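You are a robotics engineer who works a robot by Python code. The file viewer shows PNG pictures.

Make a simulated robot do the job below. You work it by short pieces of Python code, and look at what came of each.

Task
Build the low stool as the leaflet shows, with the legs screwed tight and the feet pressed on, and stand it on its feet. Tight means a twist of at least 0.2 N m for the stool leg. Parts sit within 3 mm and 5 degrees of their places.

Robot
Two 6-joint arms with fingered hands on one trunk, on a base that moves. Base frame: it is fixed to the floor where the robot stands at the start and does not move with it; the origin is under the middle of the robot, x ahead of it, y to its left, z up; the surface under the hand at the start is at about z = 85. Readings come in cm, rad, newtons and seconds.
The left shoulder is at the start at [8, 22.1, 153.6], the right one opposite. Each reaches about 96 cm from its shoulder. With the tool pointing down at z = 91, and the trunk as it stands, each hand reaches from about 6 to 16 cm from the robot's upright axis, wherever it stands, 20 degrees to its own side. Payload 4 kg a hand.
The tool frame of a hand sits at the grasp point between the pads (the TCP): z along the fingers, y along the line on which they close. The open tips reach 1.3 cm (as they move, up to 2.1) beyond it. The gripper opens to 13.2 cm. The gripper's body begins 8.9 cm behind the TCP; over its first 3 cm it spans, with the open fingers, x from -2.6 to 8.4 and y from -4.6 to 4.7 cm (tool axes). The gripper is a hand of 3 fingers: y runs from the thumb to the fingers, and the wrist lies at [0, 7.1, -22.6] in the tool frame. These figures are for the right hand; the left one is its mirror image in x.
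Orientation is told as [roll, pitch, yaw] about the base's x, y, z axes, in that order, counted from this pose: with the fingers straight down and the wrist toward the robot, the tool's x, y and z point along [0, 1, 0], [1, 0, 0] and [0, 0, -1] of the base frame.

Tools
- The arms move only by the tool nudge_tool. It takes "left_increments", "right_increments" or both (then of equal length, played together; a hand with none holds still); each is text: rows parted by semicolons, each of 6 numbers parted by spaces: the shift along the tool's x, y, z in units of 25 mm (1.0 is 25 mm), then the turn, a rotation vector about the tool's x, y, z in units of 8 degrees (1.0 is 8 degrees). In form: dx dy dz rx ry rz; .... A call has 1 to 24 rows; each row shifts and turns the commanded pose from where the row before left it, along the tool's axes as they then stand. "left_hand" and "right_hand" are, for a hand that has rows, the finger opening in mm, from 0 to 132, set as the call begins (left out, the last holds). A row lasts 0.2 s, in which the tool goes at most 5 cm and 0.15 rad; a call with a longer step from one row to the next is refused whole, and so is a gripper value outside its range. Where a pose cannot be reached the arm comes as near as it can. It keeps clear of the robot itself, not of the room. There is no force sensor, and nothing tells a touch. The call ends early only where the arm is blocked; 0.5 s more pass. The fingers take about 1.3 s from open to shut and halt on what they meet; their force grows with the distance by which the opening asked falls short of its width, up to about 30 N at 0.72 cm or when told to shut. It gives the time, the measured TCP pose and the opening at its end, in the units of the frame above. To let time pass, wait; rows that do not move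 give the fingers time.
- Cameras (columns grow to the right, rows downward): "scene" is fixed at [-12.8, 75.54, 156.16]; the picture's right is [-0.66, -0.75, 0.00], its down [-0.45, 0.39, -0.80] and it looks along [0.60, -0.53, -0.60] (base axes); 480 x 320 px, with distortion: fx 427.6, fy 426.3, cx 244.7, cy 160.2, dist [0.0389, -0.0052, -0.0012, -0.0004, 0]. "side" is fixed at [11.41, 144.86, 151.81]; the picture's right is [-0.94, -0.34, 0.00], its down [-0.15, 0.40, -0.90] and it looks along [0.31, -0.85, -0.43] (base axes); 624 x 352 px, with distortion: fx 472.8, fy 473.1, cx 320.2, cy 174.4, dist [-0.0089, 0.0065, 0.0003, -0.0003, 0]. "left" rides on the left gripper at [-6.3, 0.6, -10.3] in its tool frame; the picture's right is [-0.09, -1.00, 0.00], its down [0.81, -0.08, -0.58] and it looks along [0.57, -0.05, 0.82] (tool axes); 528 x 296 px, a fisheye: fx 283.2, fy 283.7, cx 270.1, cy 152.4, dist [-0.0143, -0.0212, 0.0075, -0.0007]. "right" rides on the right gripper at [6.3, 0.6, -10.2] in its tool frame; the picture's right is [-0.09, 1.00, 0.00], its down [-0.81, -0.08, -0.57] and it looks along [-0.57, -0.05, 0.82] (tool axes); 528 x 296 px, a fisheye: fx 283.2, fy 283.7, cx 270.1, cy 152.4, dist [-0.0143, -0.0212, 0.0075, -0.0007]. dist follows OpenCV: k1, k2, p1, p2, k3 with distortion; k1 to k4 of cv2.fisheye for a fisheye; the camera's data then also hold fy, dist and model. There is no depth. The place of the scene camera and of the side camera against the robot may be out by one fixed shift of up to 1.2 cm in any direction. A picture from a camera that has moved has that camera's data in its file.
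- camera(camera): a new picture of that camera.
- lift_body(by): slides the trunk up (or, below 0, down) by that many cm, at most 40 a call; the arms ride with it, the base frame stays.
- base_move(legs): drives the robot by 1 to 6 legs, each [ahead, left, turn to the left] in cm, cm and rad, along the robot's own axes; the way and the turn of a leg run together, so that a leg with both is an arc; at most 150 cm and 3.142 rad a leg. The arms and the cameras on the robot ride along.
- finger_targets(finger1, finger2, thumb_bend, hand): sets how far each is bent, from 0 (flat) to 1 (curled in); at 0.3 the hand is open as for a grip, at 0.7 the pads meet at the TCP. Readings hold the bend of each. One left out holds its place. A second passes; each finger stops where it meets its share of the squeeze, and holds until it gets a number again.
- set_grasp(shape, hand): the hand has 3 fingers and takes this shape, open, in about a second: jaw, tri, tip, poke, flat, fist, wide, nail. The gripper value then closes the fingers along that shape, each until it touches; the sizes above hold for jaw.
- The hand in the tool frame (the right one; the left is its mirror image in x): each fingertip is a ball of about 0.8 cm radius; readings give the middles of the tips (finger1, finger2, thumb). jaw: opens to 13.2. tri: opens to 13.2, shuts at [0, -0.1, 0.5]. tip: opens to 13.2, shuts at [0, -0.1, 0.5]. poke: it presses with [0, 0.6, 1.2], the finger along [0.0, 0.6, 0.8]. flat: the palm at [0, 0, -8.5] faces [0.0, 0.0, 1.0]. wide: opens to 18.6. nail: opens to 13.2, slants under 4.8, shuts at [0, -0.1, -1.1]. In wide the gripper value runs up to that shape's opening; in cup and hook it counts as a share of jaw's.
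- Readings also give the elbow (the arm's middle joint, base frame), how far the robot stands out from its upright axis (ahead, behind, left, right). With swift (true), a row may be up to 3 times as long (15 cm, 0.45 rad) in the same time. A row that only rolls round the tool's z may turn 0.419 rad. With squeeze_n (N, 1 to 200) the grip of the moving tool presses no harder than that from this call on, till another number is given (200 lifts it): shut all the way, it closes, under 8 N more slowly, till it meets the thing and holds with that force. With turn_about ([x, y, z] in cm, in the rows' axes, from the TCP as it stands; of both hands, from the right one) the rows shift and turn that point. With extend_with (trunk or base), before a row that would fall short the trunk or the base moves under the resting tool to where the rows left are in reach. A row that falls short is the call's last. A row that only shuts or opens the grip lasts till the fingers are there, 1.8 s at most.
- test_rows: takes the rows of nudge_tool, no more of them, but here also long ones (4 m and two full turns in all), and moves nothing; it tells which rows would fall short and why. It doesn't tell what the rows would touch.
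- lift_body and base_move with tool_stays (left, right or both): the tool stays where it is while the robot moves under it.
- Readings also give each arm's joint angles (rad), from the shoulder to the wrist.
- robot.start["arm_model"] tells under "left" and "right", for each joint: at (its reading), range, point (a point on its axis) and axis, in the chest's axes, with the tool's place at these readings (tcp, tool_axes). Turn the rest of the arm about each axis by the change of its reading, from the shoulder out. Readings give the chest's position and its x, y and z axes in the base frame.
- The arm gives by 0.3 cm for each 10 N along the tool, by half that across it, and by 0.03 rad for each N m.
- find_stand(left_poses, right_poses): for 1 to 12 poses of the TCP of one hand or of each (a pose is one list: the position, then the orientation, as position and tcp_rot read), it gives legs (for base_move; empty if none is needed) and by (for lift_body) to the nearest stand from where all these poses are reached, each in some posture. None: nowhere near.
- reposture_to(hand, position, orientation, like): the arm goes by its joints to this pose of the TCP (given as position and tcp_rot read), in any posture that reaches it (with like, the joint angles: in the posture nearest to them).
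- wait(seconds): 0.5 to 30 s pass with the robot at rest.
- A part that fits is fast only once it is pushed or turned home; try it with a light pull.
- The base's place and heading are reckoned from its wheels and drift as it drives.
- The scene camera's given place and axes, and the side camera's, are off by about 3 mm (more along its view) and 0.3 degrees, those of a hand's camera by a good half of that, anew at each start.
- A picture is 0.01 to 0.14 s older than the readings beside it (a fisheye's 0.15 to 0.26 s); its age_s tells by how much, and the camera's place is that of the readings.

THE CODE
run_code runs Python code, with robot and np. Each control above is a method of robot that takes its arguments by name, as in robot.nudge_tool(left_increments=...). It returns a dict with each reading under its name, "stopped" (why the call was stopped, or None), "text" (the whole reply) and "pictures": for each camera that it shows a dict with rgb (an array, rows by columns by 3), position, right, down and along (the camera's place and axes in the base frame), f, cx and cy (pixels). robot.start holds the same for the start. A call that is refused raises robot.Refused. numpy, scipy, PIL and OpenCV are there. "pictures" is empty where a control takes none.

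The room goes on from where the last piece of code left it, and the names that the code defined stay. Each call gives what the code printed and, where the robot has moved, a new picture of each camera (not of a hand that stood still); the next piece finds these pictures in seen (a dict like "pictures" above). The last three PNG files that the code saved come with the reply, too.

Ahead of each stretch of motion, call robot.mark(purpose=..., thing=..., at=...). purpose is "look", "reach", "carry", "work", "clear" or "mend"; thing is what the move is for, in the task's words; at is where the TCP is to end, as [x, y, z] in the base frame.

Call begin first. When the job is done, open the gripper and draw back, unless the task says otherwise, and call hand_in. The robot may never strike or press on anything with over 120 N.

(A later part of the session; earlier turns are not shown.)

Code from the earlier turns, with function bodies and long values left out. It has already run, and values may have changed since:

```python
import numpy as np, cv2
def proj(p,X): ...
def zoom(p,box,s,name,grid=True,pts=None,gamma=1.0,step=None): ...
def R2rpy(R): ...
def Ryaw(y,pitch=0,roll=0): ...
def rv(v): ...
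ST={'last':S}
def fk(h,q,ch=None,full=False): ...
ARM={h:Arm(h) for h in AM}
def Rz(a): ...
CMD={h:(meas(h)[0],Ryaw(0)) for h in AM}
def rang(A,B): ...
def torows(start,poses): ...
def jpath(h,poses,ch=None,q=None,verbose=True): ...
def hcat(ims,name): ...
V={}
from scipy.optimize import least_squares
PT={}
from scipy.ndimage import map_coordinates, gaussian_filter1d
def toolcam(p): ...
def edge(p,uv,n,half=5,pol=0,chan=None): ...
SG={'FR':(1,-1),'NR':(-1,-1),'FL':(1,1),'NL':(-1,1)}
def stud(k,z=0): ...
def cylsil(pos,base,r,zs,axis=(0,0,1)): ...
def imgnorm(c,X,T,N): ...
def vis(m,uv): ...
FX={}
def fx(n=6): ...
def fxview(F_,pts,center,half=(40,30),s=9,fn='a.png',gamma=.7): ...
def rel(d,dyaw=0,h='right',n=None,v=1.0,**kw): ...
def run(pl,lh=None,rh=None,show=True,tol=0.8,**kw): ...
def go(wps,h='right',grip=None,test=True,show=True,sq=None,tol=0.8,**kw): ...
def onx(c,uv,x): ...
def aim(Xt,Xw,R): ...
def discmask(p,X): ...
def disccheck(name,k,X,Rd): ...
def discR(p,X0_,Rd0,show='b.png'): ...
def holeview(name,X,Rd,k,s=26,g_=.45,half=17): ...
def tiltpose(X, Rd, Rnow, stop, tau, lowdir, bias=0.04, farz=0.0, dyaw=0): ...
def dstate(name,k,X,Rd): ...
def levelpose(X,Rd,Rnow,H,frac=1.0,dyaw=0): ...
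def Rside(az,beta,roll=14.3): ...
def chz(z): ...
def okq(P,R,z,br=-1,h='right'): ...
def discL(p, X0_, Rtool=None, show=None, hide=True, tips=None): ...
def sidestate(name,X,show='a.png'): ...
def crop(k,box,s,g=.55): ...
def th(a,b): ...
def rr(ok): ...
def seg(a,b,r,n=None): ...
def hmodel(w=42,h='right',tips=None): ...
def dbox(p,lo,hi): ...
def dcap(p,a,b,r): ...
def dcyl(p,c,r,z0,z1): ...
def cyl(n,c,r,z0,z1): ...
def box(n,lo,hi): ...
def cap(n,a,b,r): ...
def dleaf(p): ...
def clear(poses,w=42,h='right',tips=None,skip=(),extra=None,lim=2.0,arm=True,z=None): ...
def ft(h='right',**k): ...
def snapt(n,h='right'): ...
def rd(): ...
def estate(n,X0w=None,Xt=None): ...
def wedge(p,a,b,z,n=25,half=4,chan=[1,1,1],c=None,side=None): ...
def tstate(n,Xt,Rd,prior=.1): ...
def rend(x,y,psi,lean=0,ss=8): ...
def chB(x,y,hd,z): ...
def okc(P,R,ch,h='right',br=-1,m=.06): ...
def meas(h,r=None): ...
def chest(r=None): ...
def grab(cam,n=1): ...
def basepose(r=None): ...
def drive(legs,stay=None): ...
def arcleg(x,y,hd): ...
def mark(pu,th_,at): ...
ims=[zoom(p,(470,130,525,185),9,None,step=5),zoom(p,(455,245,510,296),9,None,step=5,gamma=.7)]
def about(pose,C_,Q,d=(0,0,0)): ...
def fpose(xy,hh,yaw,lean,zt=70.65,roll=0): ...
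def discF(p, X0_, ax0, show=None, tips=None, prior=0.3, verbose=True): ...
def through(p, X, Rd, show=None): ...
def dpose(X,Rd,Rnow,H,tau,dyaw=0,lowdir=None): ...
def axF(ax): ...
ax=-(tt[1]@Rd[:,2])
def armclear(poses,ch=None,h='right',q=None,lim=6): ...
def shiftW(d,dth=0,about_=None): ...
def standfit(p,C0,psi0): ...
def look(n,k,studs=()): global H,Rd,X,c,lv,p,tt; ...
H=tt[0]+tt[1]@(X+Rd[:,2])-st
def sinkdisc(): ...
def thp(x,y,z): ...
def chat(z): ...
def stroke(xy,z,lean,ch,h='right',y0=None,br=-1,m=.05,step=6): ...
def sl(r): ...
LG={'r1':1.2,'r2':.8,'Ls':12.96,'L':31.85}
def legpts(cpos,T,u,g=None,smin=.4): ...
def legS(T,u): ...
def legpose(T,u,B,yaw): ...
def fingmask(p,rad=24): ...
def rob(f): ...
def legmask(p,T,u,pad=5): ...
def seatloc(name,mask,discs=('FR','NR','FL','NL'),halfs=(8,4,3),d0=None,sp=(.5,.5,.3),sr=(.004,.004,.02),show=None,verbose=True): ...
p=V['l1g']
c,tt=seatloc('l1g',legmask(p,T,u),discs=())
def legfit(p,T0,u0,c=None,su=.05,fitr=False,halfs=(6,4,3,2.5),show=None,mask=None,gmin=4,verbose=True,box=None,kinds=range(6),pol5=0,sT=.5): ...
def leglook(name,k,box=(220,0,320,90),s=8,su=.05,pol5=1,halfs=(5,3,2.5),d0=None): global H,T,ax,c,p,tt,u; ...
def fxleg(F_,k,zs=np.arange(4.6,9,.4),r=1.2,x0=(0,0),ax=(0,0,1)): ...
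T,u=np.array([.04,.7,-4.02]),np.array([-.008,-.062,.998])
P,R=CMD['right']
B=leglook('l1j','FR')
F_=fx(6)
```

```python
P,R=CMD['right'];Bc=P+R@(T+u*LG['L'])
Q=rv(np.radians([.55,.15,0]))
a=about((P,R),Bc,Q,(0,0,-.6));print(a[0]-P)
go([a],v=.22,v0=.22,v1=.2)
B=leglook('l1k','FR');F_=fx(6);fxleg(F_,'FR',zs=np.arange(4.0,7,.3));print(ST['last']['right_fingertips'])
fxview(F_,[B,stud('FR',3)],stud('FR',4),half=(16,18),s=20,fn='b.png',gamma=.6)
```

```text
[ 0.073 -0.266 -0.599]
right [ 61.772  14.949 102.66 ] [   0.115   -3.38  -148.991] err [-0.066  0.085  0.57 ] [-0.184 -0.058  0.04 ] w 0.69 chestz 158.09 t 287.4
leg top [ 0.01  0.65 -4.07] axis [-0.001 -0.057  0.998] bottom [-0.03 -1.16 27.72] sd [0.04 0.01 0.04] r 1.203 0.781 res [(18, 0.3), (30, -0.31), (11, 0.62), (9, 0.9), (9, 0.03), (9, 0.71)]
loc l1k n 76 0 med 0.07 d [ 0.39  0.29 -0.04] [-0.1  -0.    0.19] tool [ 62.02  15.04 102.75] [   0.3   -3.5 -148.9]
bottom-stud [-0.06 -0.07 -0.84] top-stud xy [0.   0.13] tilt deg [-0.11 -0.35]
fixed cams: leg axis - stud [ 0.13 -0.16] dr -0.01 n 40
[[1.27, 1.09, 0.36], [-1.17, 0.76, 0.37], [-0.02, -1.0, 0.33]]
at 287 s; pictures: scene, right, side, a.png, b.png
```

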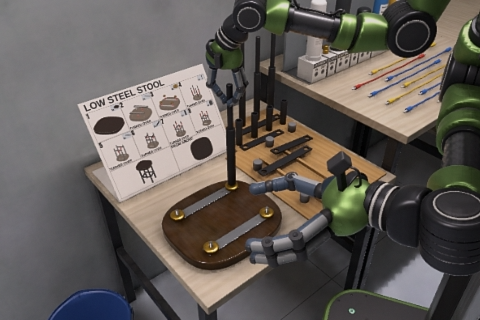

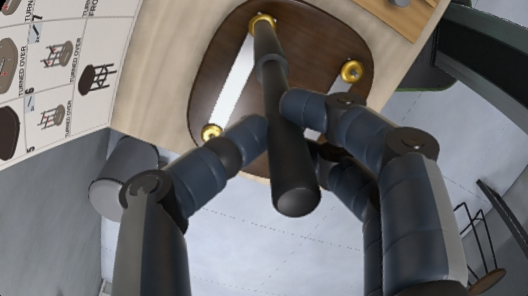

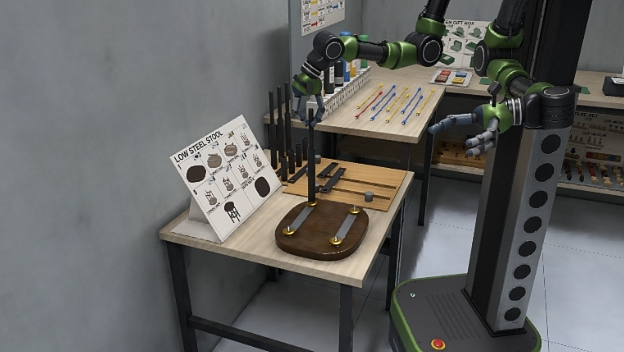

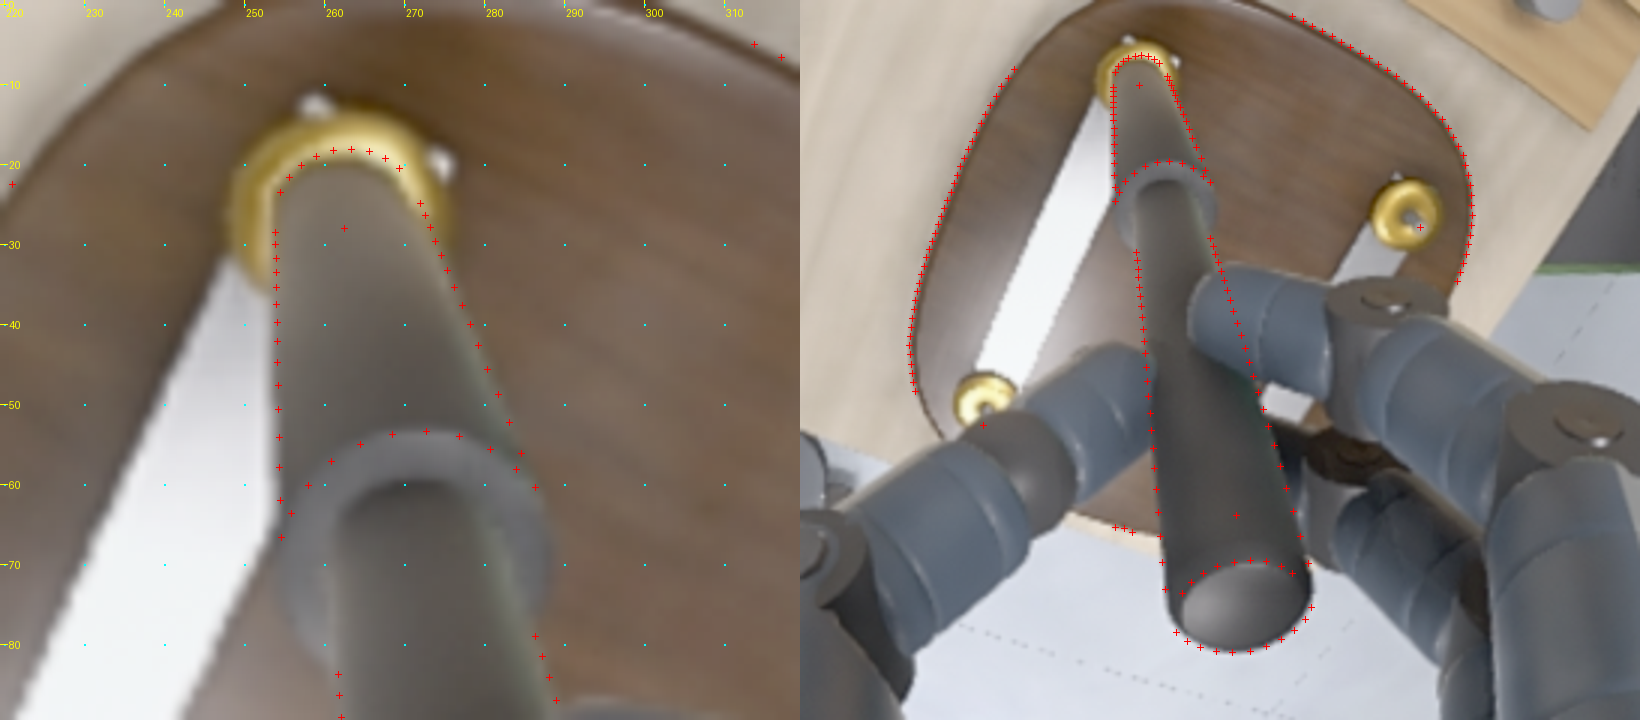

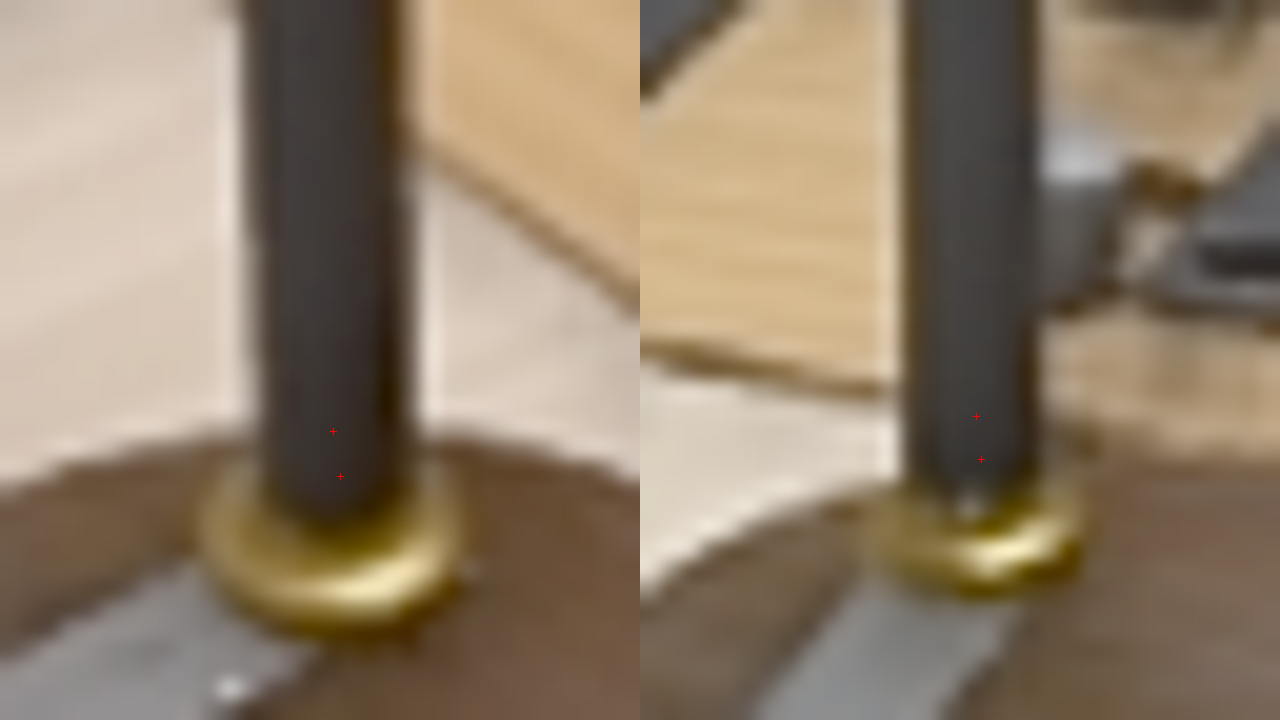

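```python
FF={'k':F_}
rel([0,-.05,-.45],v=.22)
B=leglook('l1l','FR');F_=fx(8);FF['l']=F_;fxleg(F_,'FR',zs=np.arange(4.0,7,.3));print(ST['last']['right_fingertips'])
ims=[]
for cam in FX:
    for zz in (3,21):
        u_=np.round(proj(FX[cam],stud('FR',zz))).astype(int)
        for k in ('k','l'): ims.append(zoom(FF[k][cam],(u_[0]-8,u_[1]-14,u_[0]+8,u_[1]+14),12,None,grid=False,gamma=.6))
hcat(ims,'b.png')
```

```text
right [ 61.782  14.949 102.64 ] [   0.057   -3.495 -148.876] err [-0.056  0.135  1.   ] [-0.194  0.07   0.152] w 0.7 chestz 158.07 t 288.1
clock: 288.1
left_position: [17.16, 45.82, 114.78]
left_tcp_rot: [-1.329, -0.002, 2.397]
left_width: 9.94
left_shape: jaw
left_bend: [0.4, 0.39, 0.4]
left_fingertips: [[-1.19, 5.82, 0.46], [1.18, 5.82, 0.56], [-0.05, -5.88, 0.44]]
left_joint angles: [1.468, -0.531, 0.0, 2.11, 1.379, -1.862, 0.108]
left_elbow: [10.84, 3.29, 124.08]
right_position: [62.04, 14.63, 102.64]
right_tcp_rot: [0.001, -0.061, -2.601]
right_width: 0.7
right_shape: jaw
right_bend: [0.69, 0.71, 0.68]
right_fingertips: [[1.27, 1.09, 0.36], [-1.17, 0.76, 0.37], [-0.02, -1.0, 0.33]]
right_joint angles: [-0.298, 0.19, 0.0, 1.597, -0.176, -1.173, -2.854]
right_elbow: [33.21, -12.77, 121.85]
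right joints allow a turn about the tool's z of: [1.745, 0.0]
trunk travel left (down, up): [-83.6, 0.4]
robot x, y, heading: [8.16, -5.39, 0.508]
stands out: [62.8, 29.0, 47.5, 31.0]
chest position: [8.36, -5.6, 158.07]
chest axes: [[0.8718, 0.4898, -0.0003], [-0.4898, 0.8718, -0.0003], [0.0002, 0.0004, 1.0]]
Traceback (most recent call last):
  File "code202", line 2, in <module>
    rel([0,-.05,-.45],v=.22)
    ~~~^^^^^^^^^^^^^^^^^^^^^
  File "code30", line 3, in rel
    P,R=CMD[h]; return go([(P+np.array(d,float),Rz(dyaw)@R)],h=h,v=v,v0=v,v1=min(v,.4),n=n,**kw)
                       ~~^^^^^^^^^^^^^^^^^^^^^^^^^^^^^^^^^^^^^^^^^^^^^^^^^^^^^^^^^^^^^^^^^^^^^^^
  File "code38", line 28, in go
    return run(pl,**{('rh' if h=='right' else 'lh'):grip},show=show,tol=tol,**ex_)
  File "code38", line 20, in run
    if bad: print(r['text']); raise RuntimeError('stopped or short')
                              ^^^^^^^^^^^^^^^^^^^^^^^^^^^^^^^^^^^^^^
RuntimeError: stopped or short
at 288 s; pictures: scene, side
```

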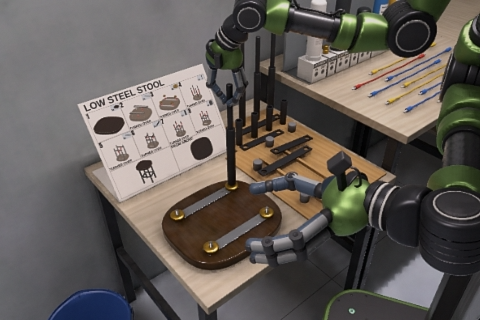

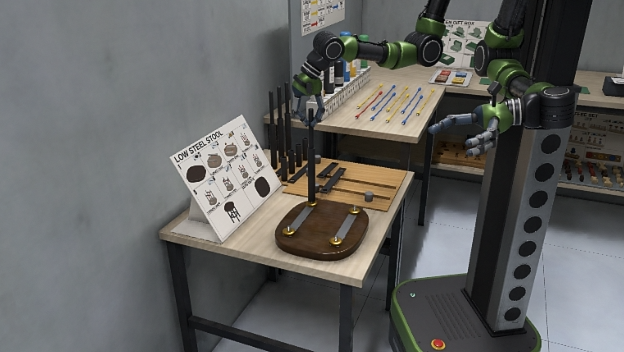

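```python
B=leglook('l1l','FR');F_=fx(8);FF['l']=F_
def spin(P,R,C,deg,dz=0,step=12,n=None):
    n=n or max(1,int(np.ceil(abs(deg)/step)));return [about((P,R),C,Rz(deg*i/n),(0,0,dz*i/n)) for i in range(1,n+1)]
P,R=CMD['right'];Cax=P+R@(T+u*4.5)
sp=spin(P,R,Cax,-130,step=5);qs=jpath('right',sp,verbose=False)[0];print([(round(np.degrees(R2rpy(s_[1]))[2]),round(ARM['right'].margin(q),2)) for s_,q in zip(sp,qs)])
print(robot.test_rows(right_increments=torows(CMD['right'],spin(P,R,Cax,-130,step=6.5)))['text'][:900])
```

```text
leg top [ 0.04  0.66 -4.13] axis [-0.003 -0.057  0.998] bottom [-0.05 -1.16 27.67] sd [0.04 0.01 0.03] r 1.204 0.780 res [(18, 0.6), (30, -0.38), (11, 0.7), (9, 1.09), (9, -0.06), (9, 0.08)]
loc l1l n 77 0 med 0.06 d [ 0.27  0.24 -0.  ] [-0.09  0.04  0.07] tool [ 62.01  15.08 102.76] [   0.3   -3.4 -148.9]
bottom-stud [-0.03  0.03 -0.78] top-stud xy [-0.    0.13] tilt deg [-0.04 -0.18]
[(-154, np.float64(0.25)), (-159, np.float64(0.35)), (-164, np.float64(0.45)), (-169, np.float64(0.55)), (-174, np.float64(0.64)), (-179, np.float64(0.7)), (176, np.float64(0.66)), (171, np.float64(0.61)), (166, np.float64(0.57)), (161, np.float64(0.52)), (156, np.float64(0.48)), (151, np.float64(0.43)), (146, np.float64(0.38)), (141, np.float64(0.34)), (136, np.float64(0.29)), (131, np.float64(0.24)), (126, np.float64(0.2)), (121, np.float64(0.15)), (116, np.float64(0.11)), (111, np.float64(0.07)), (106, np.float64(0.03)), (101, np.float64(-0.01)), (96, np.float64(-0.04)), (91, np.float64(-0.08)), (86, np.float64(-0.11)), (81, np.float64(-0.14))]
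right hand would fall short: row 17, 18, 19, 20 (row 17: joint 5 at its end (1 is at the shoulder); short by 0.2 cm and 0.052 rad; no clear posture reaches the last pose from here; it does with the base 0.0 cm ahead and 30.0 to the left; it does with the tool turned by [0.524, -0.087, 0.0] rad about the base axes; with extend_with the robot looks for a place from which the rows are in reach)
right fingertips at the last pose, as now bent (base frame): [[60.6, 15.1, 101.8], [63.0, 14.4, 101.8], [61.5, 12.8, 101.7]]
at 288 s; pictures: scene, side, a.png
```

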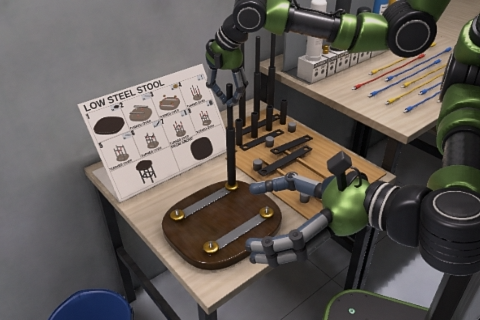

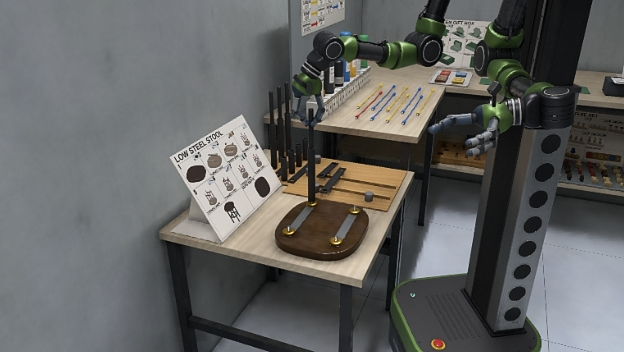

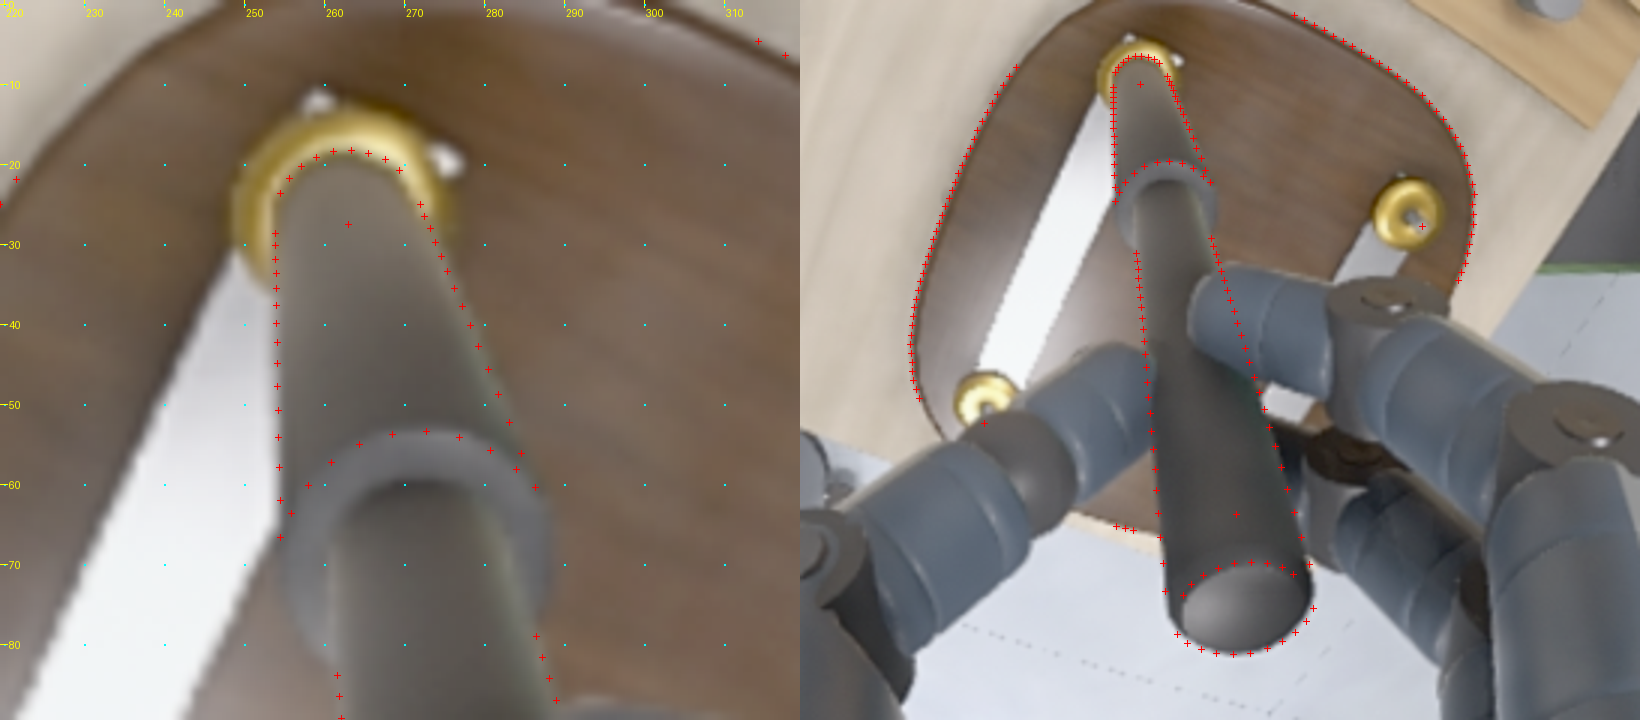

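```python
mark('work','first leg, screwed on',P)
sp=spin(P,R,Cax,-100,dz=.15,step=8)
run({'right':sp},tol=1.5)
B=leglook('l1m','FR');F_=fx(8);FF['m']=F_;print(ST['last']['right_fingertips'])
def vshift(Fa,Fb,X,hw=(6,7)):
    # image shift round X between two sets of fixed pictures -> cm along z
    out=[]
    for cam in FX:
        u_=proj(FX[cam],X);dz=proj(FX[cam],X+[0,0,1.])-u_;xx,yy=np.meshgrid(np.arange(-hw[0],hw[0]+.1,.5),np.arange(-hw[1],hw[1]+.1,.5))
        A=Fa[cam]['f32'].mean(2);B_=Fb[cam]['f32'].mean(2);a=map_coordinates(A,[u_[1]+yy,u_[0]+xx],order=3)
        s=least_squares(lambda x:rob(((map_coordinates(B_,[u_[1]+yy+x[1],u_[0]+xx+x[0]],order=3)*x[2]+x[3]-a)/4).ravel()),[0,0,1,0.]);out.append((cam,round(s.x[1]/dz[1],3),round(s.x[0],2)))
    return out
ims=[]
for cam in FX:
    for zz in (3,21):
        u_=np.round(proj(FX[cam],stud('FR',zz))).astype(int)
        for k in ('l','m'): ims.append(zoom(FF[k][cam],(u_[0]-8,u_[1]-14,u_[0]+8,u_[1]+14),12,None,grid=False,gamma=.6))
hcat(ims,'b.png')
print(vshift(FF['l'],FF['m'],stud('FR',21.1),(5,4)),vshift(FF['l'],FF['m'],stud('FL',1.5),(8,8)),vshift(FF['l'],FF['m'],stud('NL',1.5),(8,8)))
```

```text
right [ 61.653  14.289 102.68 ] [ -0.172  -3.209 110.845] err [-0.009  0.097  0.89 ] [-0.083 -0.137 -0.14 ] w 0.72 chestz 158.15 t 291.3
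leg top [ 0.05  0.64 -4.18] axis [ 0.002 -0.054  0.999] bottom [ 0.13 -1.08 27.62] sd [0.03 0.   0.03] r 1.201 0.780 res [(18, 0.04), (30, -0.1), (11, 0.31), (9, 0.58), (9, -0.09), (9, 0.06)]
loc l1m n 75 0 med 0.10 d [ 0.02  0.04 -0.19] [-0.   -0.15  0.17] tool [ 61.82  14.35 102.5 ] [ -0.3  -3.1 111.2]
bottom-stud [ 0.    0.03 -1.  ] top-stud xy [-0.06 -0.02] tilt deg [0.11 0.1 ]
[[1.17, 0.98, 0.43], [-1.23, 0.68, 0.36], [-0.02, -1.0, 0.33]]
[('scene', np.float64(-0.043), np.float64(0.07)), ('side', np.float64(-0.027), np.float64(0.04))] [('scene', np.float64(0.0), np.float64(-0.02)), ('side', np.float64(-0.001), np.float64(-0.01))] [('scene', np.float64(-0.0), np.float64(-0.01)), ('side', np.float64(-0.001), np.float64(-0.02))]
at 291 s; pictures: scene, right, side, a.png, b.png
```

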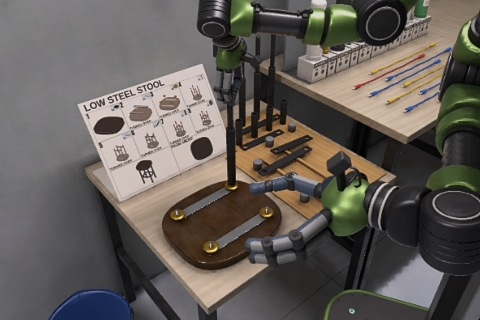

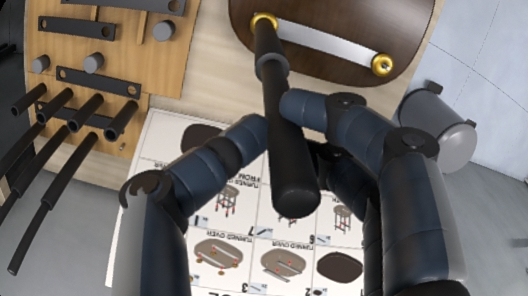

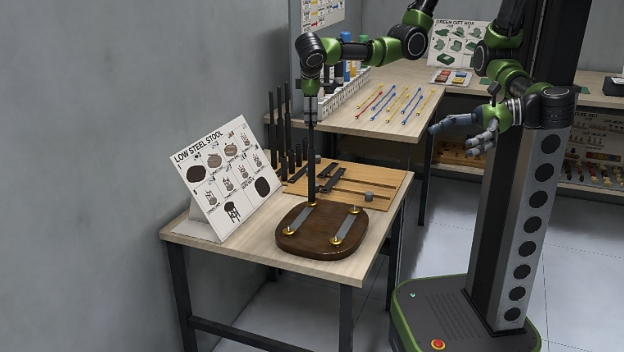

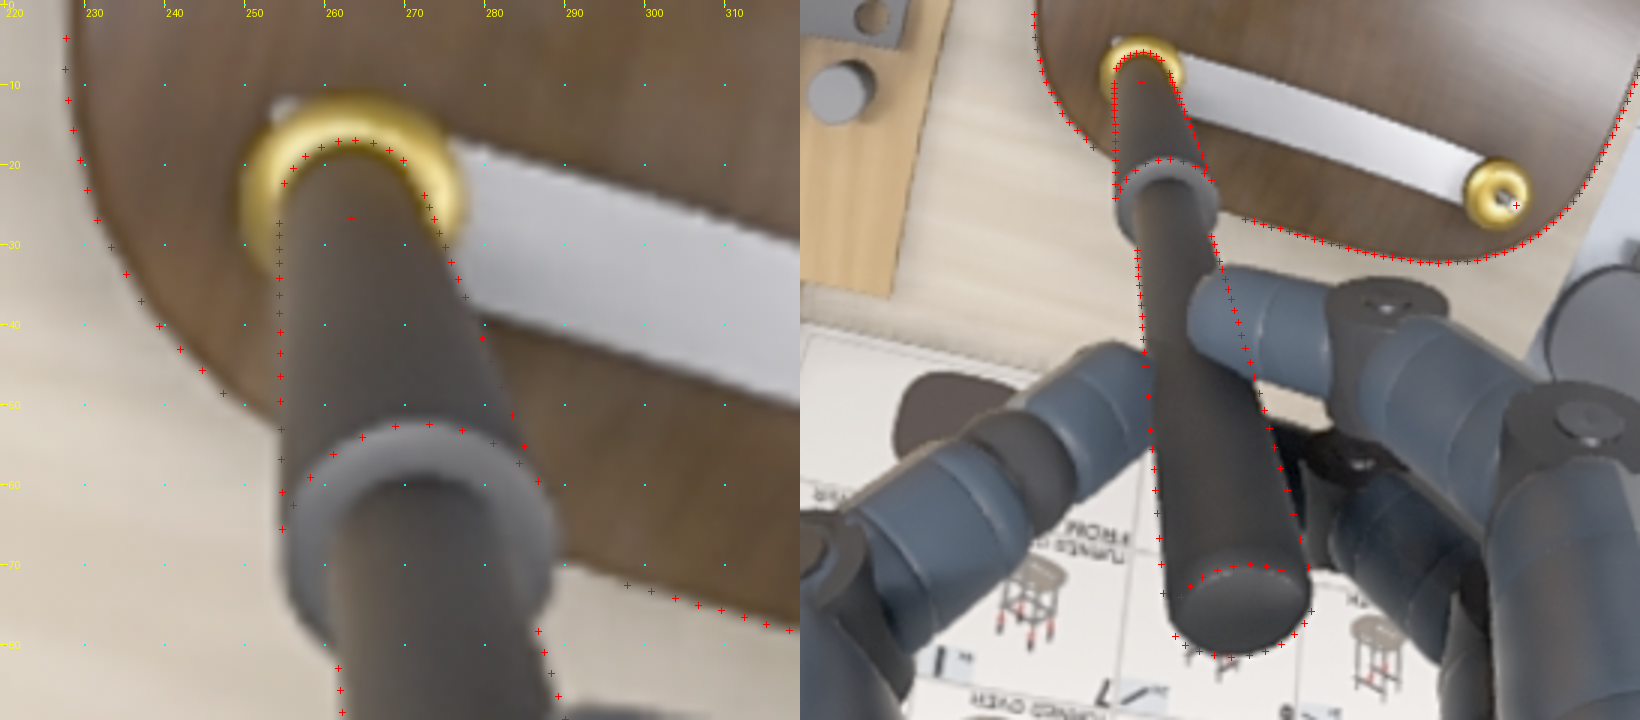

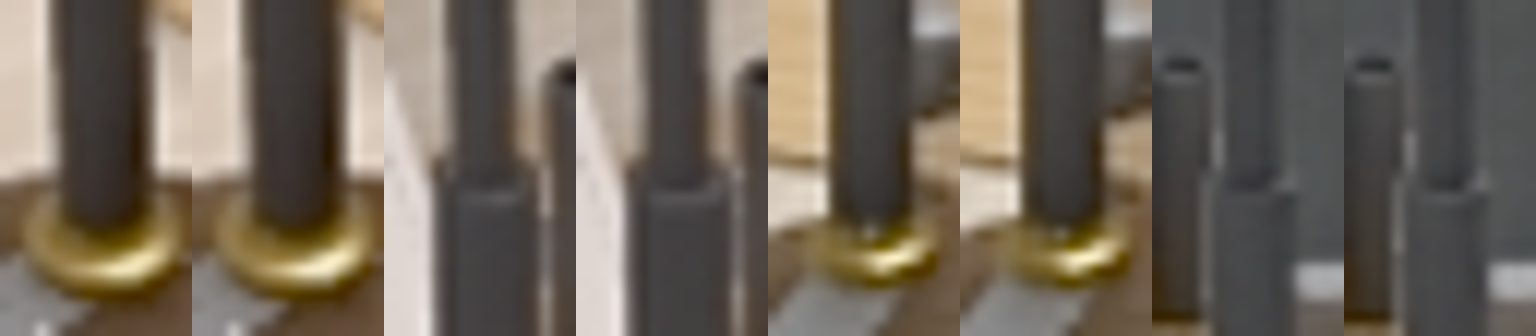

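```python
def fxheight(F_,k,z0,cams=('scene','side'),xy=None,show=None):
    # height of the leg's shoulder from its near rim in the fixed cameras
    out=[]
    for cam in cams:
        c_=FX[cam];C=np.r_[stud(k)[:2] if xy is None else xy,z0];d=(c_['position']-C)*[1,1,0];d/=np.linalg.norm(d);s_=np.cross([0,0,1],d);zz=[]
        for t in np.radians([-30,-15,0,15,30]):
            n_=d*np.cos(t)+s_*np.sin(t);X_=C+1.2*n_;a=proj(c_,X_);dz=proj(c_,X_+[0,0,1.])-a;e,g=edge(F_[cam],a,dz,2.5,1);zz.append(z0+(e-a)@dz/(dz@dz))
        out.append(round(float(np.median(zz)),2))
    return out
for k in ('k','l','m'):print(k,fxheight(FF[k],'FR',93.9))
for k in ('leg2','leg3','leg4'):print(k,fxheight(FF['m'],'FR',89.5,xy=PT[k][:2]))
GP=np.array([0,.35,.45])
def gpose(xy,z,yaw,lean): R=Ryaw(yaw,lean);return aim(GP,(xy[0],xy[1],z),R),R
def stroke2(xy,z,lean,ch,h='right',m=.06,step=4):
    sh=fk(h,np.zeros(7),ch,True)[2][1];az=np.degrees(np.arctan2(xy[1]-sh[1],xy[0]-sh[0]))
    ys=np.arange(az+184,az-184,-step);Q=[okc(*gpose(xy,z,y,lean),ch,h,m=m) for y in ys];runs=[];s=None
    for i,q in enumerate(Q+[None]):
        if s is not None and (q is None or np.abs(q-Q[i-1]).max()>.8): runs.append((round(ys[s]),round(ys[i-1]),round(2.007-max(abs(x[5]) for x in Q[s:i]),2),round(min(x[3] for x in Q[s:i]),2)));s=None
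        if q is not None and s is None:s=i
    return max(runs,key=lambda r:r[0]-r[1]) if runs else None
ch=chest()
for k,cz,lns in (('FR',158.1,(-26,-29,-32,-35)),('NR',158.1,(-32,-35,-38,-41)),('NL',158.1,(-12,-18,-24)),('FL',153,(-15,-20,-25)),('FL',150,(-17,-20,-25))):
    for z in (102.3,103.3):print(k,cz,z,[(ln,stroke2(stud(k),z,ln,chat(cz))) for ln in lns])
```

```text
k [93.63, 94.5]
l [93.68, 94.5]
m [93.64, 93.55]
leg2 [90.2, 89.24]
leg3 [89.17, 90.05]
leg4 [89.27, 89.96]
FR 158.1 102.3 [(-26, (209, 85, np.float64(0.06), np.float64(1.21))), (-29, (209, 73, np.float64(0.07), np.float64(1.14))), (-32, (209, -119, np.float64(0.08), np.float64(1.06))), (-35, (209, -119, np.float64(0.14), np.float64(0.98)))]
FR 158.1 103.3 [(-26, (209, 93, np.float64(0.07), np.float64(1.24))), (-29, (209, 85, np.float64(0.07), np.float64(1.17))), (-32, (209, 61, np.float64(0.06), np.float64(1.09))), (-35, (209, -119, np.float64(0.11), np.float64(1.01)))]
NR 158.1 102.3 [(-32, (223, 83, np.float64(0.06), np.float64(1.49))), (-35, (223, -105, np.float64(0.11), np.float64(1.44))), (-38, (223, -105, np.float64(0.17), np.float64(1.38))), (-41, (223, -105, np.float64(0.23), np.float64(1.31)))]
NR 158.1 103.3 [(-32, (223, 99, np.float64(0.06), np.float64(1.52))), (-35, (223, -105, np.float64(0.08), np.float64(1.46))), (-38, (223, -105, np.float64(0.14), np.float64(1.41))), (-41, (223, -105, np.float64(0.2), np.float64(1.34)))]
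NL 158.1 102.3 [(-12, (237, 105, np.float64(0.06), np.float64(0.89))), (-18, (237, 97, np.float64(0.06), np.float64(0.95))), (-24, (237, -99, np.float64(0.07), np.float64(0.74)))]
NL 158.1 103.3 [(-12, (237, 113, np.float64(0.07), np.float64(0.94))), (-18, (237, 105, np.float64(0.06), np.float64(0.98))), (-24, (237, 89, np.float64(0.06), np.float64(0.79)))]
FL 153 102.3 [(-15, (224, -112, np.float64(0.11), np.float64(0.53))), (-20, (208, -96, np.float64(0.08), np.float64(0.31))), (-25, (164, -52, np.float64(0.1), np.float64(0.34)))]
FL 153 103.3 [(-15, (224, -112, np.float64(0.07), np.float64(0.59))), (-20, (224, 72, np.float64(0.07), np.float64(0.4))), (-25, (172, -60, np.float64(0.07), np.float64(0.31)))]
FL 150 102.3 [(-17, (224, 92, np.float64(0.07), np.float64(0.7))), (-20, (224, 92, np.float64(0.07), np.float64(0.55))), (-25, (184, 84, np.float64(0.06), np.float64(0.36)))]
FL 150 103.3 [(-17, (224, 100, np.float64(0.08), np.float64(0.74))), (-20, (224, 96, np.float64(0.06), np.float64(0.6))), (-25, (192, 92, np.float64(0.07), np.float64(0.35)))]
at 291 s; pictures: none, as the robot has not moved
```

```python
def addleg(k,zb=75.0):
    xy=stud(k)[:2];cyl('L'+k,xy,1.2,zb-1,zb+18.9);cyl('T'+k,xy,.8,zb+18.9,zb+31.85)
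addleg('FR')
def prof(n,ramp=3,lead=()):
    w=np.ones(n-len(lead));r=(np.arange(ramp)+1)/(ramp+1);w[:ramp]=r;w[-ramp:]=r[::-1];w=np.r_[lead,w];return np.cumsum(w)/w.sum()
P,R=CMD['right']
dC=CMD['right'][0]-tt[0];print('cmd - true',dC,' at yaw 211:',np.array([61.838,14.814,101.64])-np.array([62.01,15.08,102.76]))
SC={'xy':stud('FR')[:2]+[-.17,-.2],'z':103.9-.35,'ln':-35,'y0':209,'y1':-119}
g0=P+R@GP;y_0=111
path=[]
for s in prof(14,2):
    z=g0[2]+(SC['z']-g0[2])*min(1,s*2);xy=g0[:2]+(SC['xy']-g0[:2])*s
    path.append(gpose(xy,z,y_0+(SC['y0']-y_0)*s,-3.3+(SC['ln']+3.3)*s))
jpath('right',path);clear(path,w=42,lim=3);armclear(path,lim=10)
print(max(rang(a[1],b[1]) for a,b in zip(path,path[1:])))
q1=jpath('right',path,verbose=False)[0][-1]
st_=[gpose(SC['xy'],SC['z']-.11*s,SC['y0']+(SC['y1']-SC['y0'])*s,SC['ln']) for s in prof(24,2,(.05,.2))]
qs=jpath('right',st_,q=q1)[0];clear(st_,w=42,lim=3);armclear(st_,q=q1,lim=10);print(np.abs(np.diff(qs,axis=0)).max(0))
print(robot.test_rows(right_increments=torows(CMD['right'],path[4::3]+st_[3::2]))['text'][:600])
```

```text
cmd - true [-0.158 -0.153 -0.706]  at yaw 211: [-0.172 -0.266 -1.12 ]
right n 14 min margin 0.09 maxstep 0.15 bad [] qend [-0.228  0.572  0.     1.034 -0.019 -1.523 -2.905]
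clear: [('TFR', (0.84, 13, (0.0, -3.0, 0.4)))]
 arm: [('TFR', (7.6, 0))]
0.14979463391022746
right n 24 min margin 0.10 maxstep 0.34 bad [] qend [-0.301  0.571  0.     1.032  0.023 -1.521  2.892]
clear: [('TFR', (0.5, 13, (1.2, 4.2, -1.3)))]
 arm: [('TFR', (9.5, 23))]
[0.05  0.062 0.    0.092 0.03  0.054 0.342]
every row is in reach
right fingertips at the last pose, as now bent (base frame): [[62.5, 13.1, 104.3], [60.6, 14.5, 104.1], [62.3, 15.2, 103.2]]
at 291 s; pictures: scene, side
```

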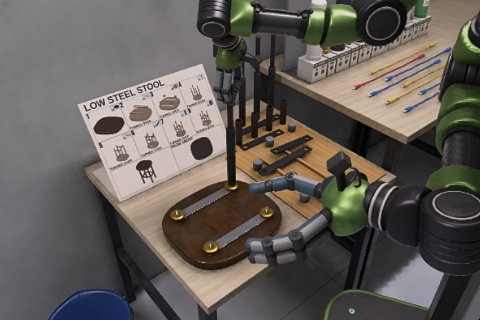

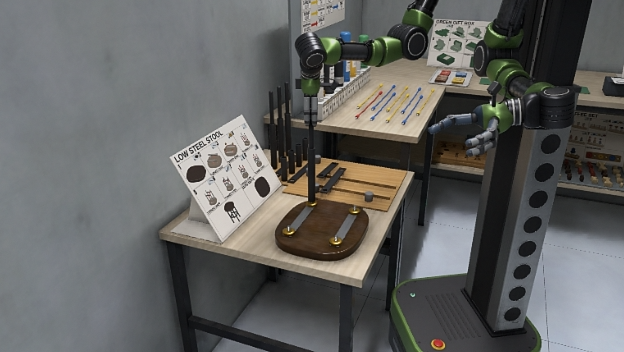

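```python
P,R=CMD['right']
run({'right':[(P+[0,0,.3],R),(P+[0,0,.5],R)]},rh=42,tol=1.5)
F_=fx(6);a=fxleg(F_,'FR',zs=np.arange(12,20,.5));print(fxheight(F_,'FR',93.7))
if np.linalg.norm(a)<.5:
    path=[(x[0]+[0,0,.5*max(0,1-i/3)],x[1]) for i,x in enumerate(path)]
    run({'right':path},swift=True)
    p=snapt('l1n');P,R=meas('right')
    T,u=legfit(p,R.T@(np.r_[stud('FR')[:2]-[.2,.2],106.85]-P),R.T@[0,0,-1.],su=.01,mask=fingmask(p),halfs=(9,5,3,2.5),show='a.png',kinds=(0,1,2,4))
    print('axis at pads',T+u*(.45-T[2])/u[2],'depth',(.45-T[2])/u[2])
    zoom(p,(0,0,528,296),2,'b.png',gamma=.7,grid=False)
```

```text
right [ 61.714  14.109 102.7  ] [ -0.057  -3.151 110.788] err [ 0.051 -0.083  0.41 ] [-0.178 -0.051 -0.191] w 4.13 chestz 158.11 t 293.0
fixed cams: leg axis - stud [-0.02  0.05] dr -0.04 n 64
[93.64, 93.54]
right [ 62.012  14.7   104.16 ] [   0.115  -34.893 -151.283] err [ 0.039 -0.088  0.442] [-0.031 -0.139 -0.217] w 4.13 chestz 158.11 t 297.0
leg top [-0.22  2.06 -1.78] axis [ 0.001 -0.575  0.818] bottom [ -0.19 -16.25  24.28] sd [0.05 0.02 0.06] r 1.200 0.783 res [(44, 0.08), (30, -0.05), (4, 0.02), (9, -0.04)]
axis at pads [-0.216  0.495  0.45 ] depth 2.725123614700781
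at 297 s; pictures: scene, right, side, b.png
```

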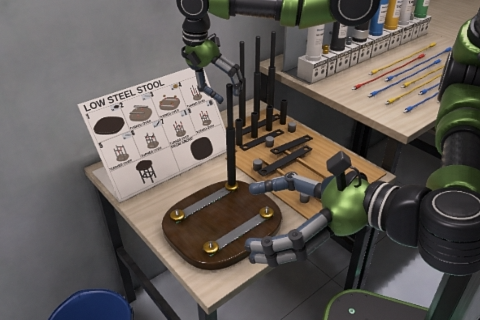

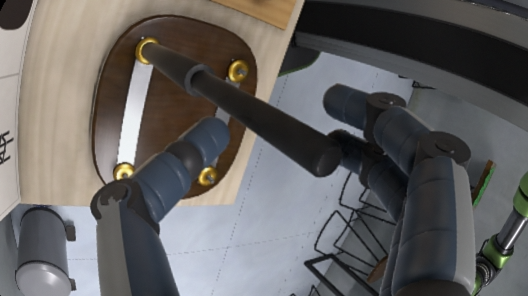

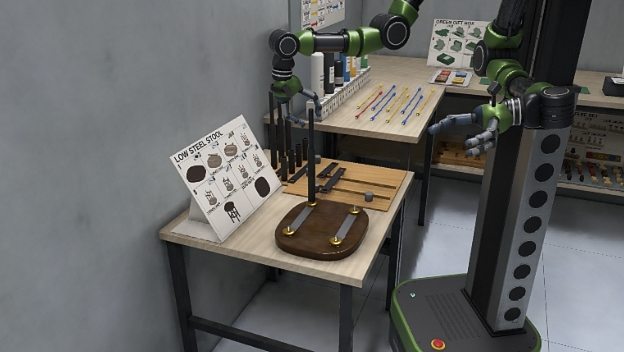

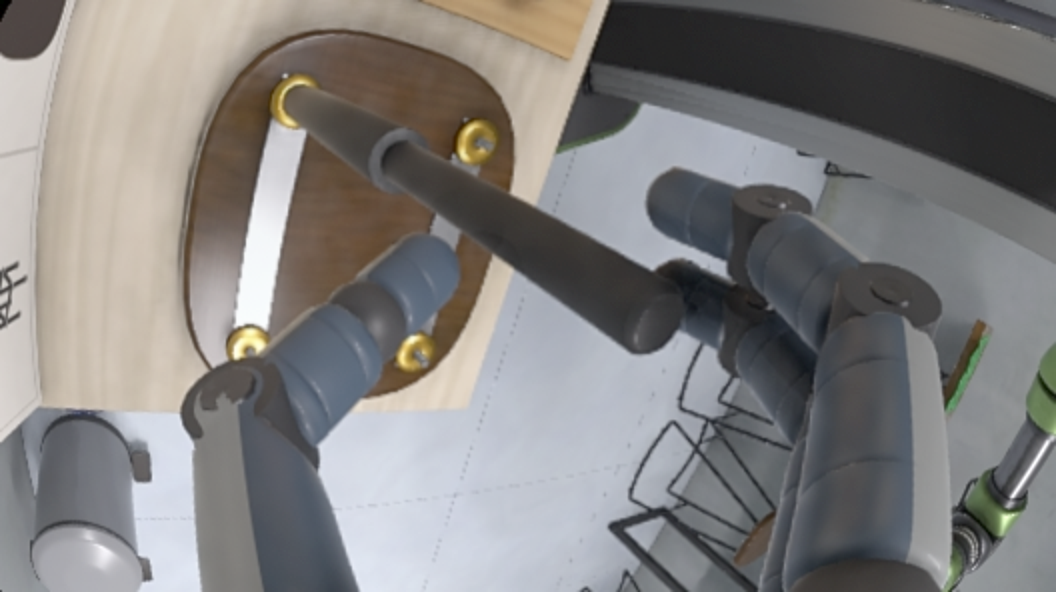

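```python
def seatshift(Fa,Fb,ks=('FL','NL','NR')): return [(k,[(round(float(a[1]),2),round(float(a[2]),2)) for a in vshift(Fa,Fb,stud(k,1.2),(7,6))]) for k in ks]
def axpads(name,k,ztop,show=None):
    p=snapt(name);P,R=meas('right')
    T_,u_=legfit(p,R.T@(np.r_[stud(k)[:2]-[.2,.2],ztop]-P),R.T@[0,0,-1.],su=.01,mask=fingmask(p),halfs=(9,5,3,2.5),show=show,kinds=(0,1,2,4),verbose=False)
    A=T_+u_*(.45-T_[2])/u_[2];print('axis at pads',np.round(A,2),'depth %.2f'%((.45-T_[2])/u_[2]),'axis w',np.round(np.degrees((R@u_)[:2]),1),'axis in cmd frame - stud',np.round(CMD['right'][0]+CMD['right'][1]@A-stud(k),2),'tips',p['tips']);return A
xy0=stud('FR')[:2]+[-.36,-.09];xy1=stud('FR')[:2]+[-.26,-.12]
st_=[gpose(xy0+(xy1-xy0)*s,SC['z']-.1-.06*s,209-164*s,-35) for s in prof(17,2,(.03,.15))]
run({'right':st_},rh=0,squeeze_n=12,swift=True,tol=1.5)
A=axpads('l1o','FR',106.8,'a.png');F_=fx(8);FF['o']=F_
print(fxheight(F_,'FR',93.6),vshift(FF['m'],F_,stud('FR',21.1),(5,4)),seatshift(FF['m'],F_))
```

```text
right [ 61.013  14.327 104.02 ] [ -0.057 -34.893  44.783] err [-0.008  0.109  0.462] [-0.109  0.043 -0.249] w 1.1 chestz 158.06 t 300.9
axis at pads [-0.2   0.42  0.45] depth 2.87 axis w [-0.2  0.2] axis in cmd frame - stud [-0.08 -0.22 30.58] tips [[1.22, 0.94, 0.4], [-1.06, 1.31, 0.47], [-0.03, -1.3, 0.31]]
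[93.57, 93.52] [('scene', np.float64(-0.02), np.float64(0.04)), ('side', np.float64(-0.032), np.float64(0.02))] [('FL', [(0.01, 0.01), (0.0, -0.01)]), ('NL', [(0.0, 0.02), (0.0, 0.02)]), ('NR', [(-0.01, 0.0), (0.0, 0.0)])]
at 301 s; pictures: scene, right, side
```

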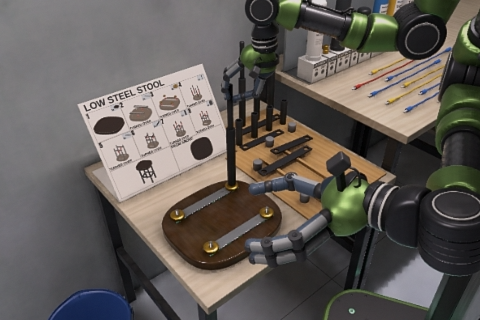

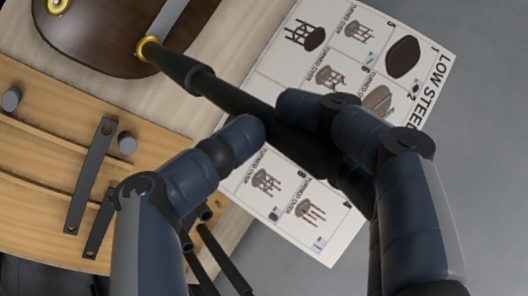

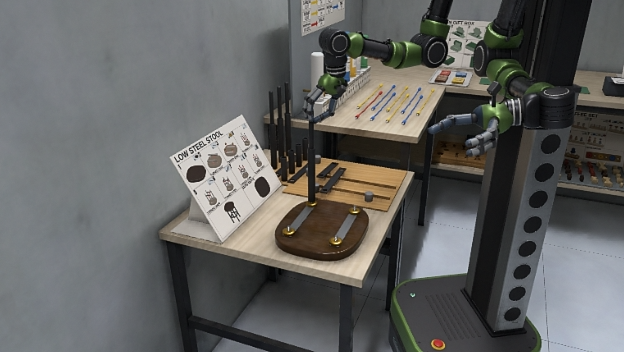

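```python
def xyat(k,y):
    # the stud's axis in the command frame, as it varies with the hand's yaw
    return stud(k)[:2]+SC['off']+SC['amp']*np.cos(np.radians(y-45))
SC['off']=np.array([-.22,-.16]);SC['amp']=np.array([.13,-.06])
z=SC['z']-.16
st_=[gpose(xyat('FR',45-164*s),z-.06*s,45-164*s,-35) for s in prof(14,2)]
run({'right':st_},swift=True,tol=1.5)
A=axpads('l1p','FR',106.75);F_=fx(8);FF['p']=F_
print(fxheight(F_,'FR',93.6),vshift(FF['m'],F_,stud('FR',21.1),(5,4)),seatshift(FF['m'],F_))
z-=.06
bk=[gpose(xyat('FR',-119+328*s),z,-119+328*s,-35) for s in prof(19,2,(.02,.15))]
print(np.degrees(max(rang(a[1],b[1]) for a,b in zip(bk,bk[1:]))))
run({'right':bk},rh=42,swift=True,tol=1.5)
A=axpads('l1q','FR',106.75);F_=fx(8);FF['q']=F_
print(fxheight(F_,'FR',93.6),vshift(FF['m'],F_,stud('FR',21.1),(5,4)),seatshift(FF['m'],F_))
```

```text
right [ 61.792  14.889 104.01 ] [   0.229  -34.836 -119.541] err [ 0.206 -0.209  0.512] [ 0.051 -0.244 -0.41 ] w 1.17 chestz 158.08 t 304.5
axis at pads [-0.09  0.17  0.45] depth 3.32 axis w [ 0.2 -0.2] axis in cmd frame - stud [-0.35  0.07 30.38] tips [[1.18, 0.8, 0.45], [-1.27, 1.08, 0.49], [0.02, -1.4, 0.33]]
[93.42, 93.53] [('scene', np.float64(-0.052), np.float64(0.05)), ('side', np.float64(-0.036), np.float64(0.09))] [('FL', [(0.01, 0.03), (0.01, 0.0)]), ('NL', [(0.0, -0.0), (0.0, -0.04)]), ('NR', [(-0.01, 0.03), (0.0, 0.01)])]
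21.621621621621653
right [ 61.932  14.8   103.83 ] [   0.172  -35.065 -150.939] err [ 0.134 -0.086  0.332] [-0.155 -0.011  0.16 ] w 4.27 chestz 158.02 t 308.8
axis at pads [-0.02  0.25  0.45] depth 3.02 axis w [ 0.2 -0.1] axis in cmd frame - stud [-0.29 -0.04 30.42] tips [[1.24, 2.87, 0.49], [-1.2, 2.86, 0.5], [0.0, -3.02, 0.35]]
[93.39, 94.24] [('scene', np.float64(-0.05), np.float64(0.04)), ('side', np.float64(-0.175), np.float64(0.06))] [('FL', [(0.01, 0.05), (0.01, -0.0)]), ('NL', [(0.0, -0.01), (0.0, -0.04)]), ('NR', [(-0.01, 0.02), (0.0, 0.01)])]
at 309 s; pictures: scene, right, side
```

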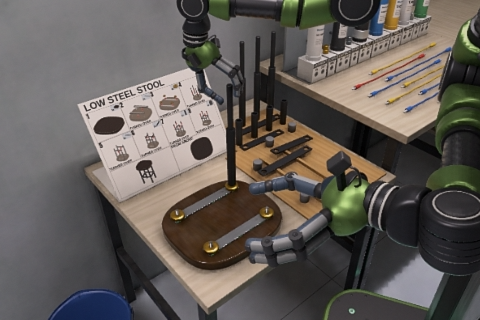

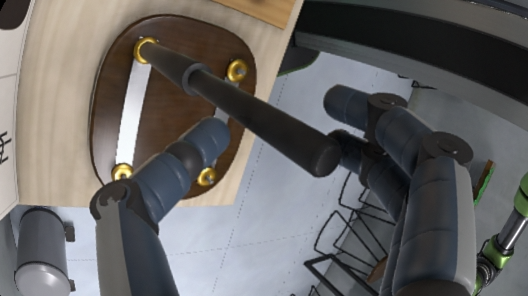

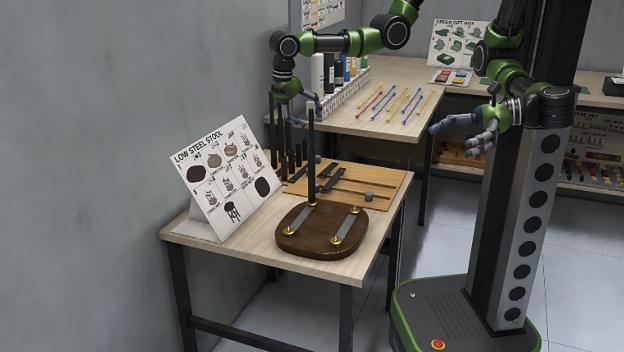

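```python
ims=[]
for cam in FX:
    for zz in (3,21):
        u_=np.round(proj(FX[cam],stud('FR',zz))).astype(int)
        for k in ('l','m','q'): ims.append(zoom(np.clip(FF[k][cam]['f32'],0,255).astype(np.uint8),(u_[0]-8,u_[1]-10,u_[0]+8,u_[1]+10),8,None,grid=False,gamma=.6))
hcat(ims,'b.png')
def topz(name,k,ztop,verbose=False):
    # joint estimate: camera against the seat, then the leg's height on the stud's axis
    p=V[name];P,R=p['tcp']
    T_,u_=legfit(p,R.T@(np.r_[stud(k)[:2]-[.2,.2],ztop]-P),R.T@[0,0,-1.],su=.01,mask=fingmask(p),halfs=(9,5,3,2.5),kinds=(0,1,2,4),verbose=False)
    c,tt=seatloc(name,legmask(p,T_,u_),discs=(),verbose=verbose);print(name,'top',np.round(tt[0]+tt[1]@T_-stud(k)*[1,1,0],2),'tool z',round(tt[0][2],2),'read',P[2],'ax',np.round(np.degrees(tt[1]@u_)[:2],2))
for n in ('l1l','l1m','l1n','l1o','l1p','l1q'):
    try: topz(n,'FR',106.8)
    except Exception as e: print(n,e)
hcat([zoom(V[n],(120,25,220,105),7,None,gamma=.6) for n in ('l1n','l1q')],'a.png')
```

```text
l1l top [ -0.1    0.28 106.76] tool z 102.76 read 102.63999999999999 ax [ 0.34 -0.87]
l1m top [ -0.     0.01 106.64] tool z 102.5 read 102.67999999999999 ax [-0.17 -0.06]
l1n top [ -0.07   0.06 106.83] tool z 104.19 read 104.15999999999998 ax [ 0.25 -0.04]
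l1o top [ -0.02  -0.14 106.83] tool z 104.08 read 104.01999999999998 ax [-0.28  0.25]
l1p top [ -0.02   0.04 107.17] tool z 103.89 read 104.00999999999999 ax [ 0.34 -0.17]
l1q top [  0.07   0.07 106.75] tool z 103.96 read 103.82999999999998 ax [ 0.1  -0.02]
at 309 s; pictures: b.png, a.png
```

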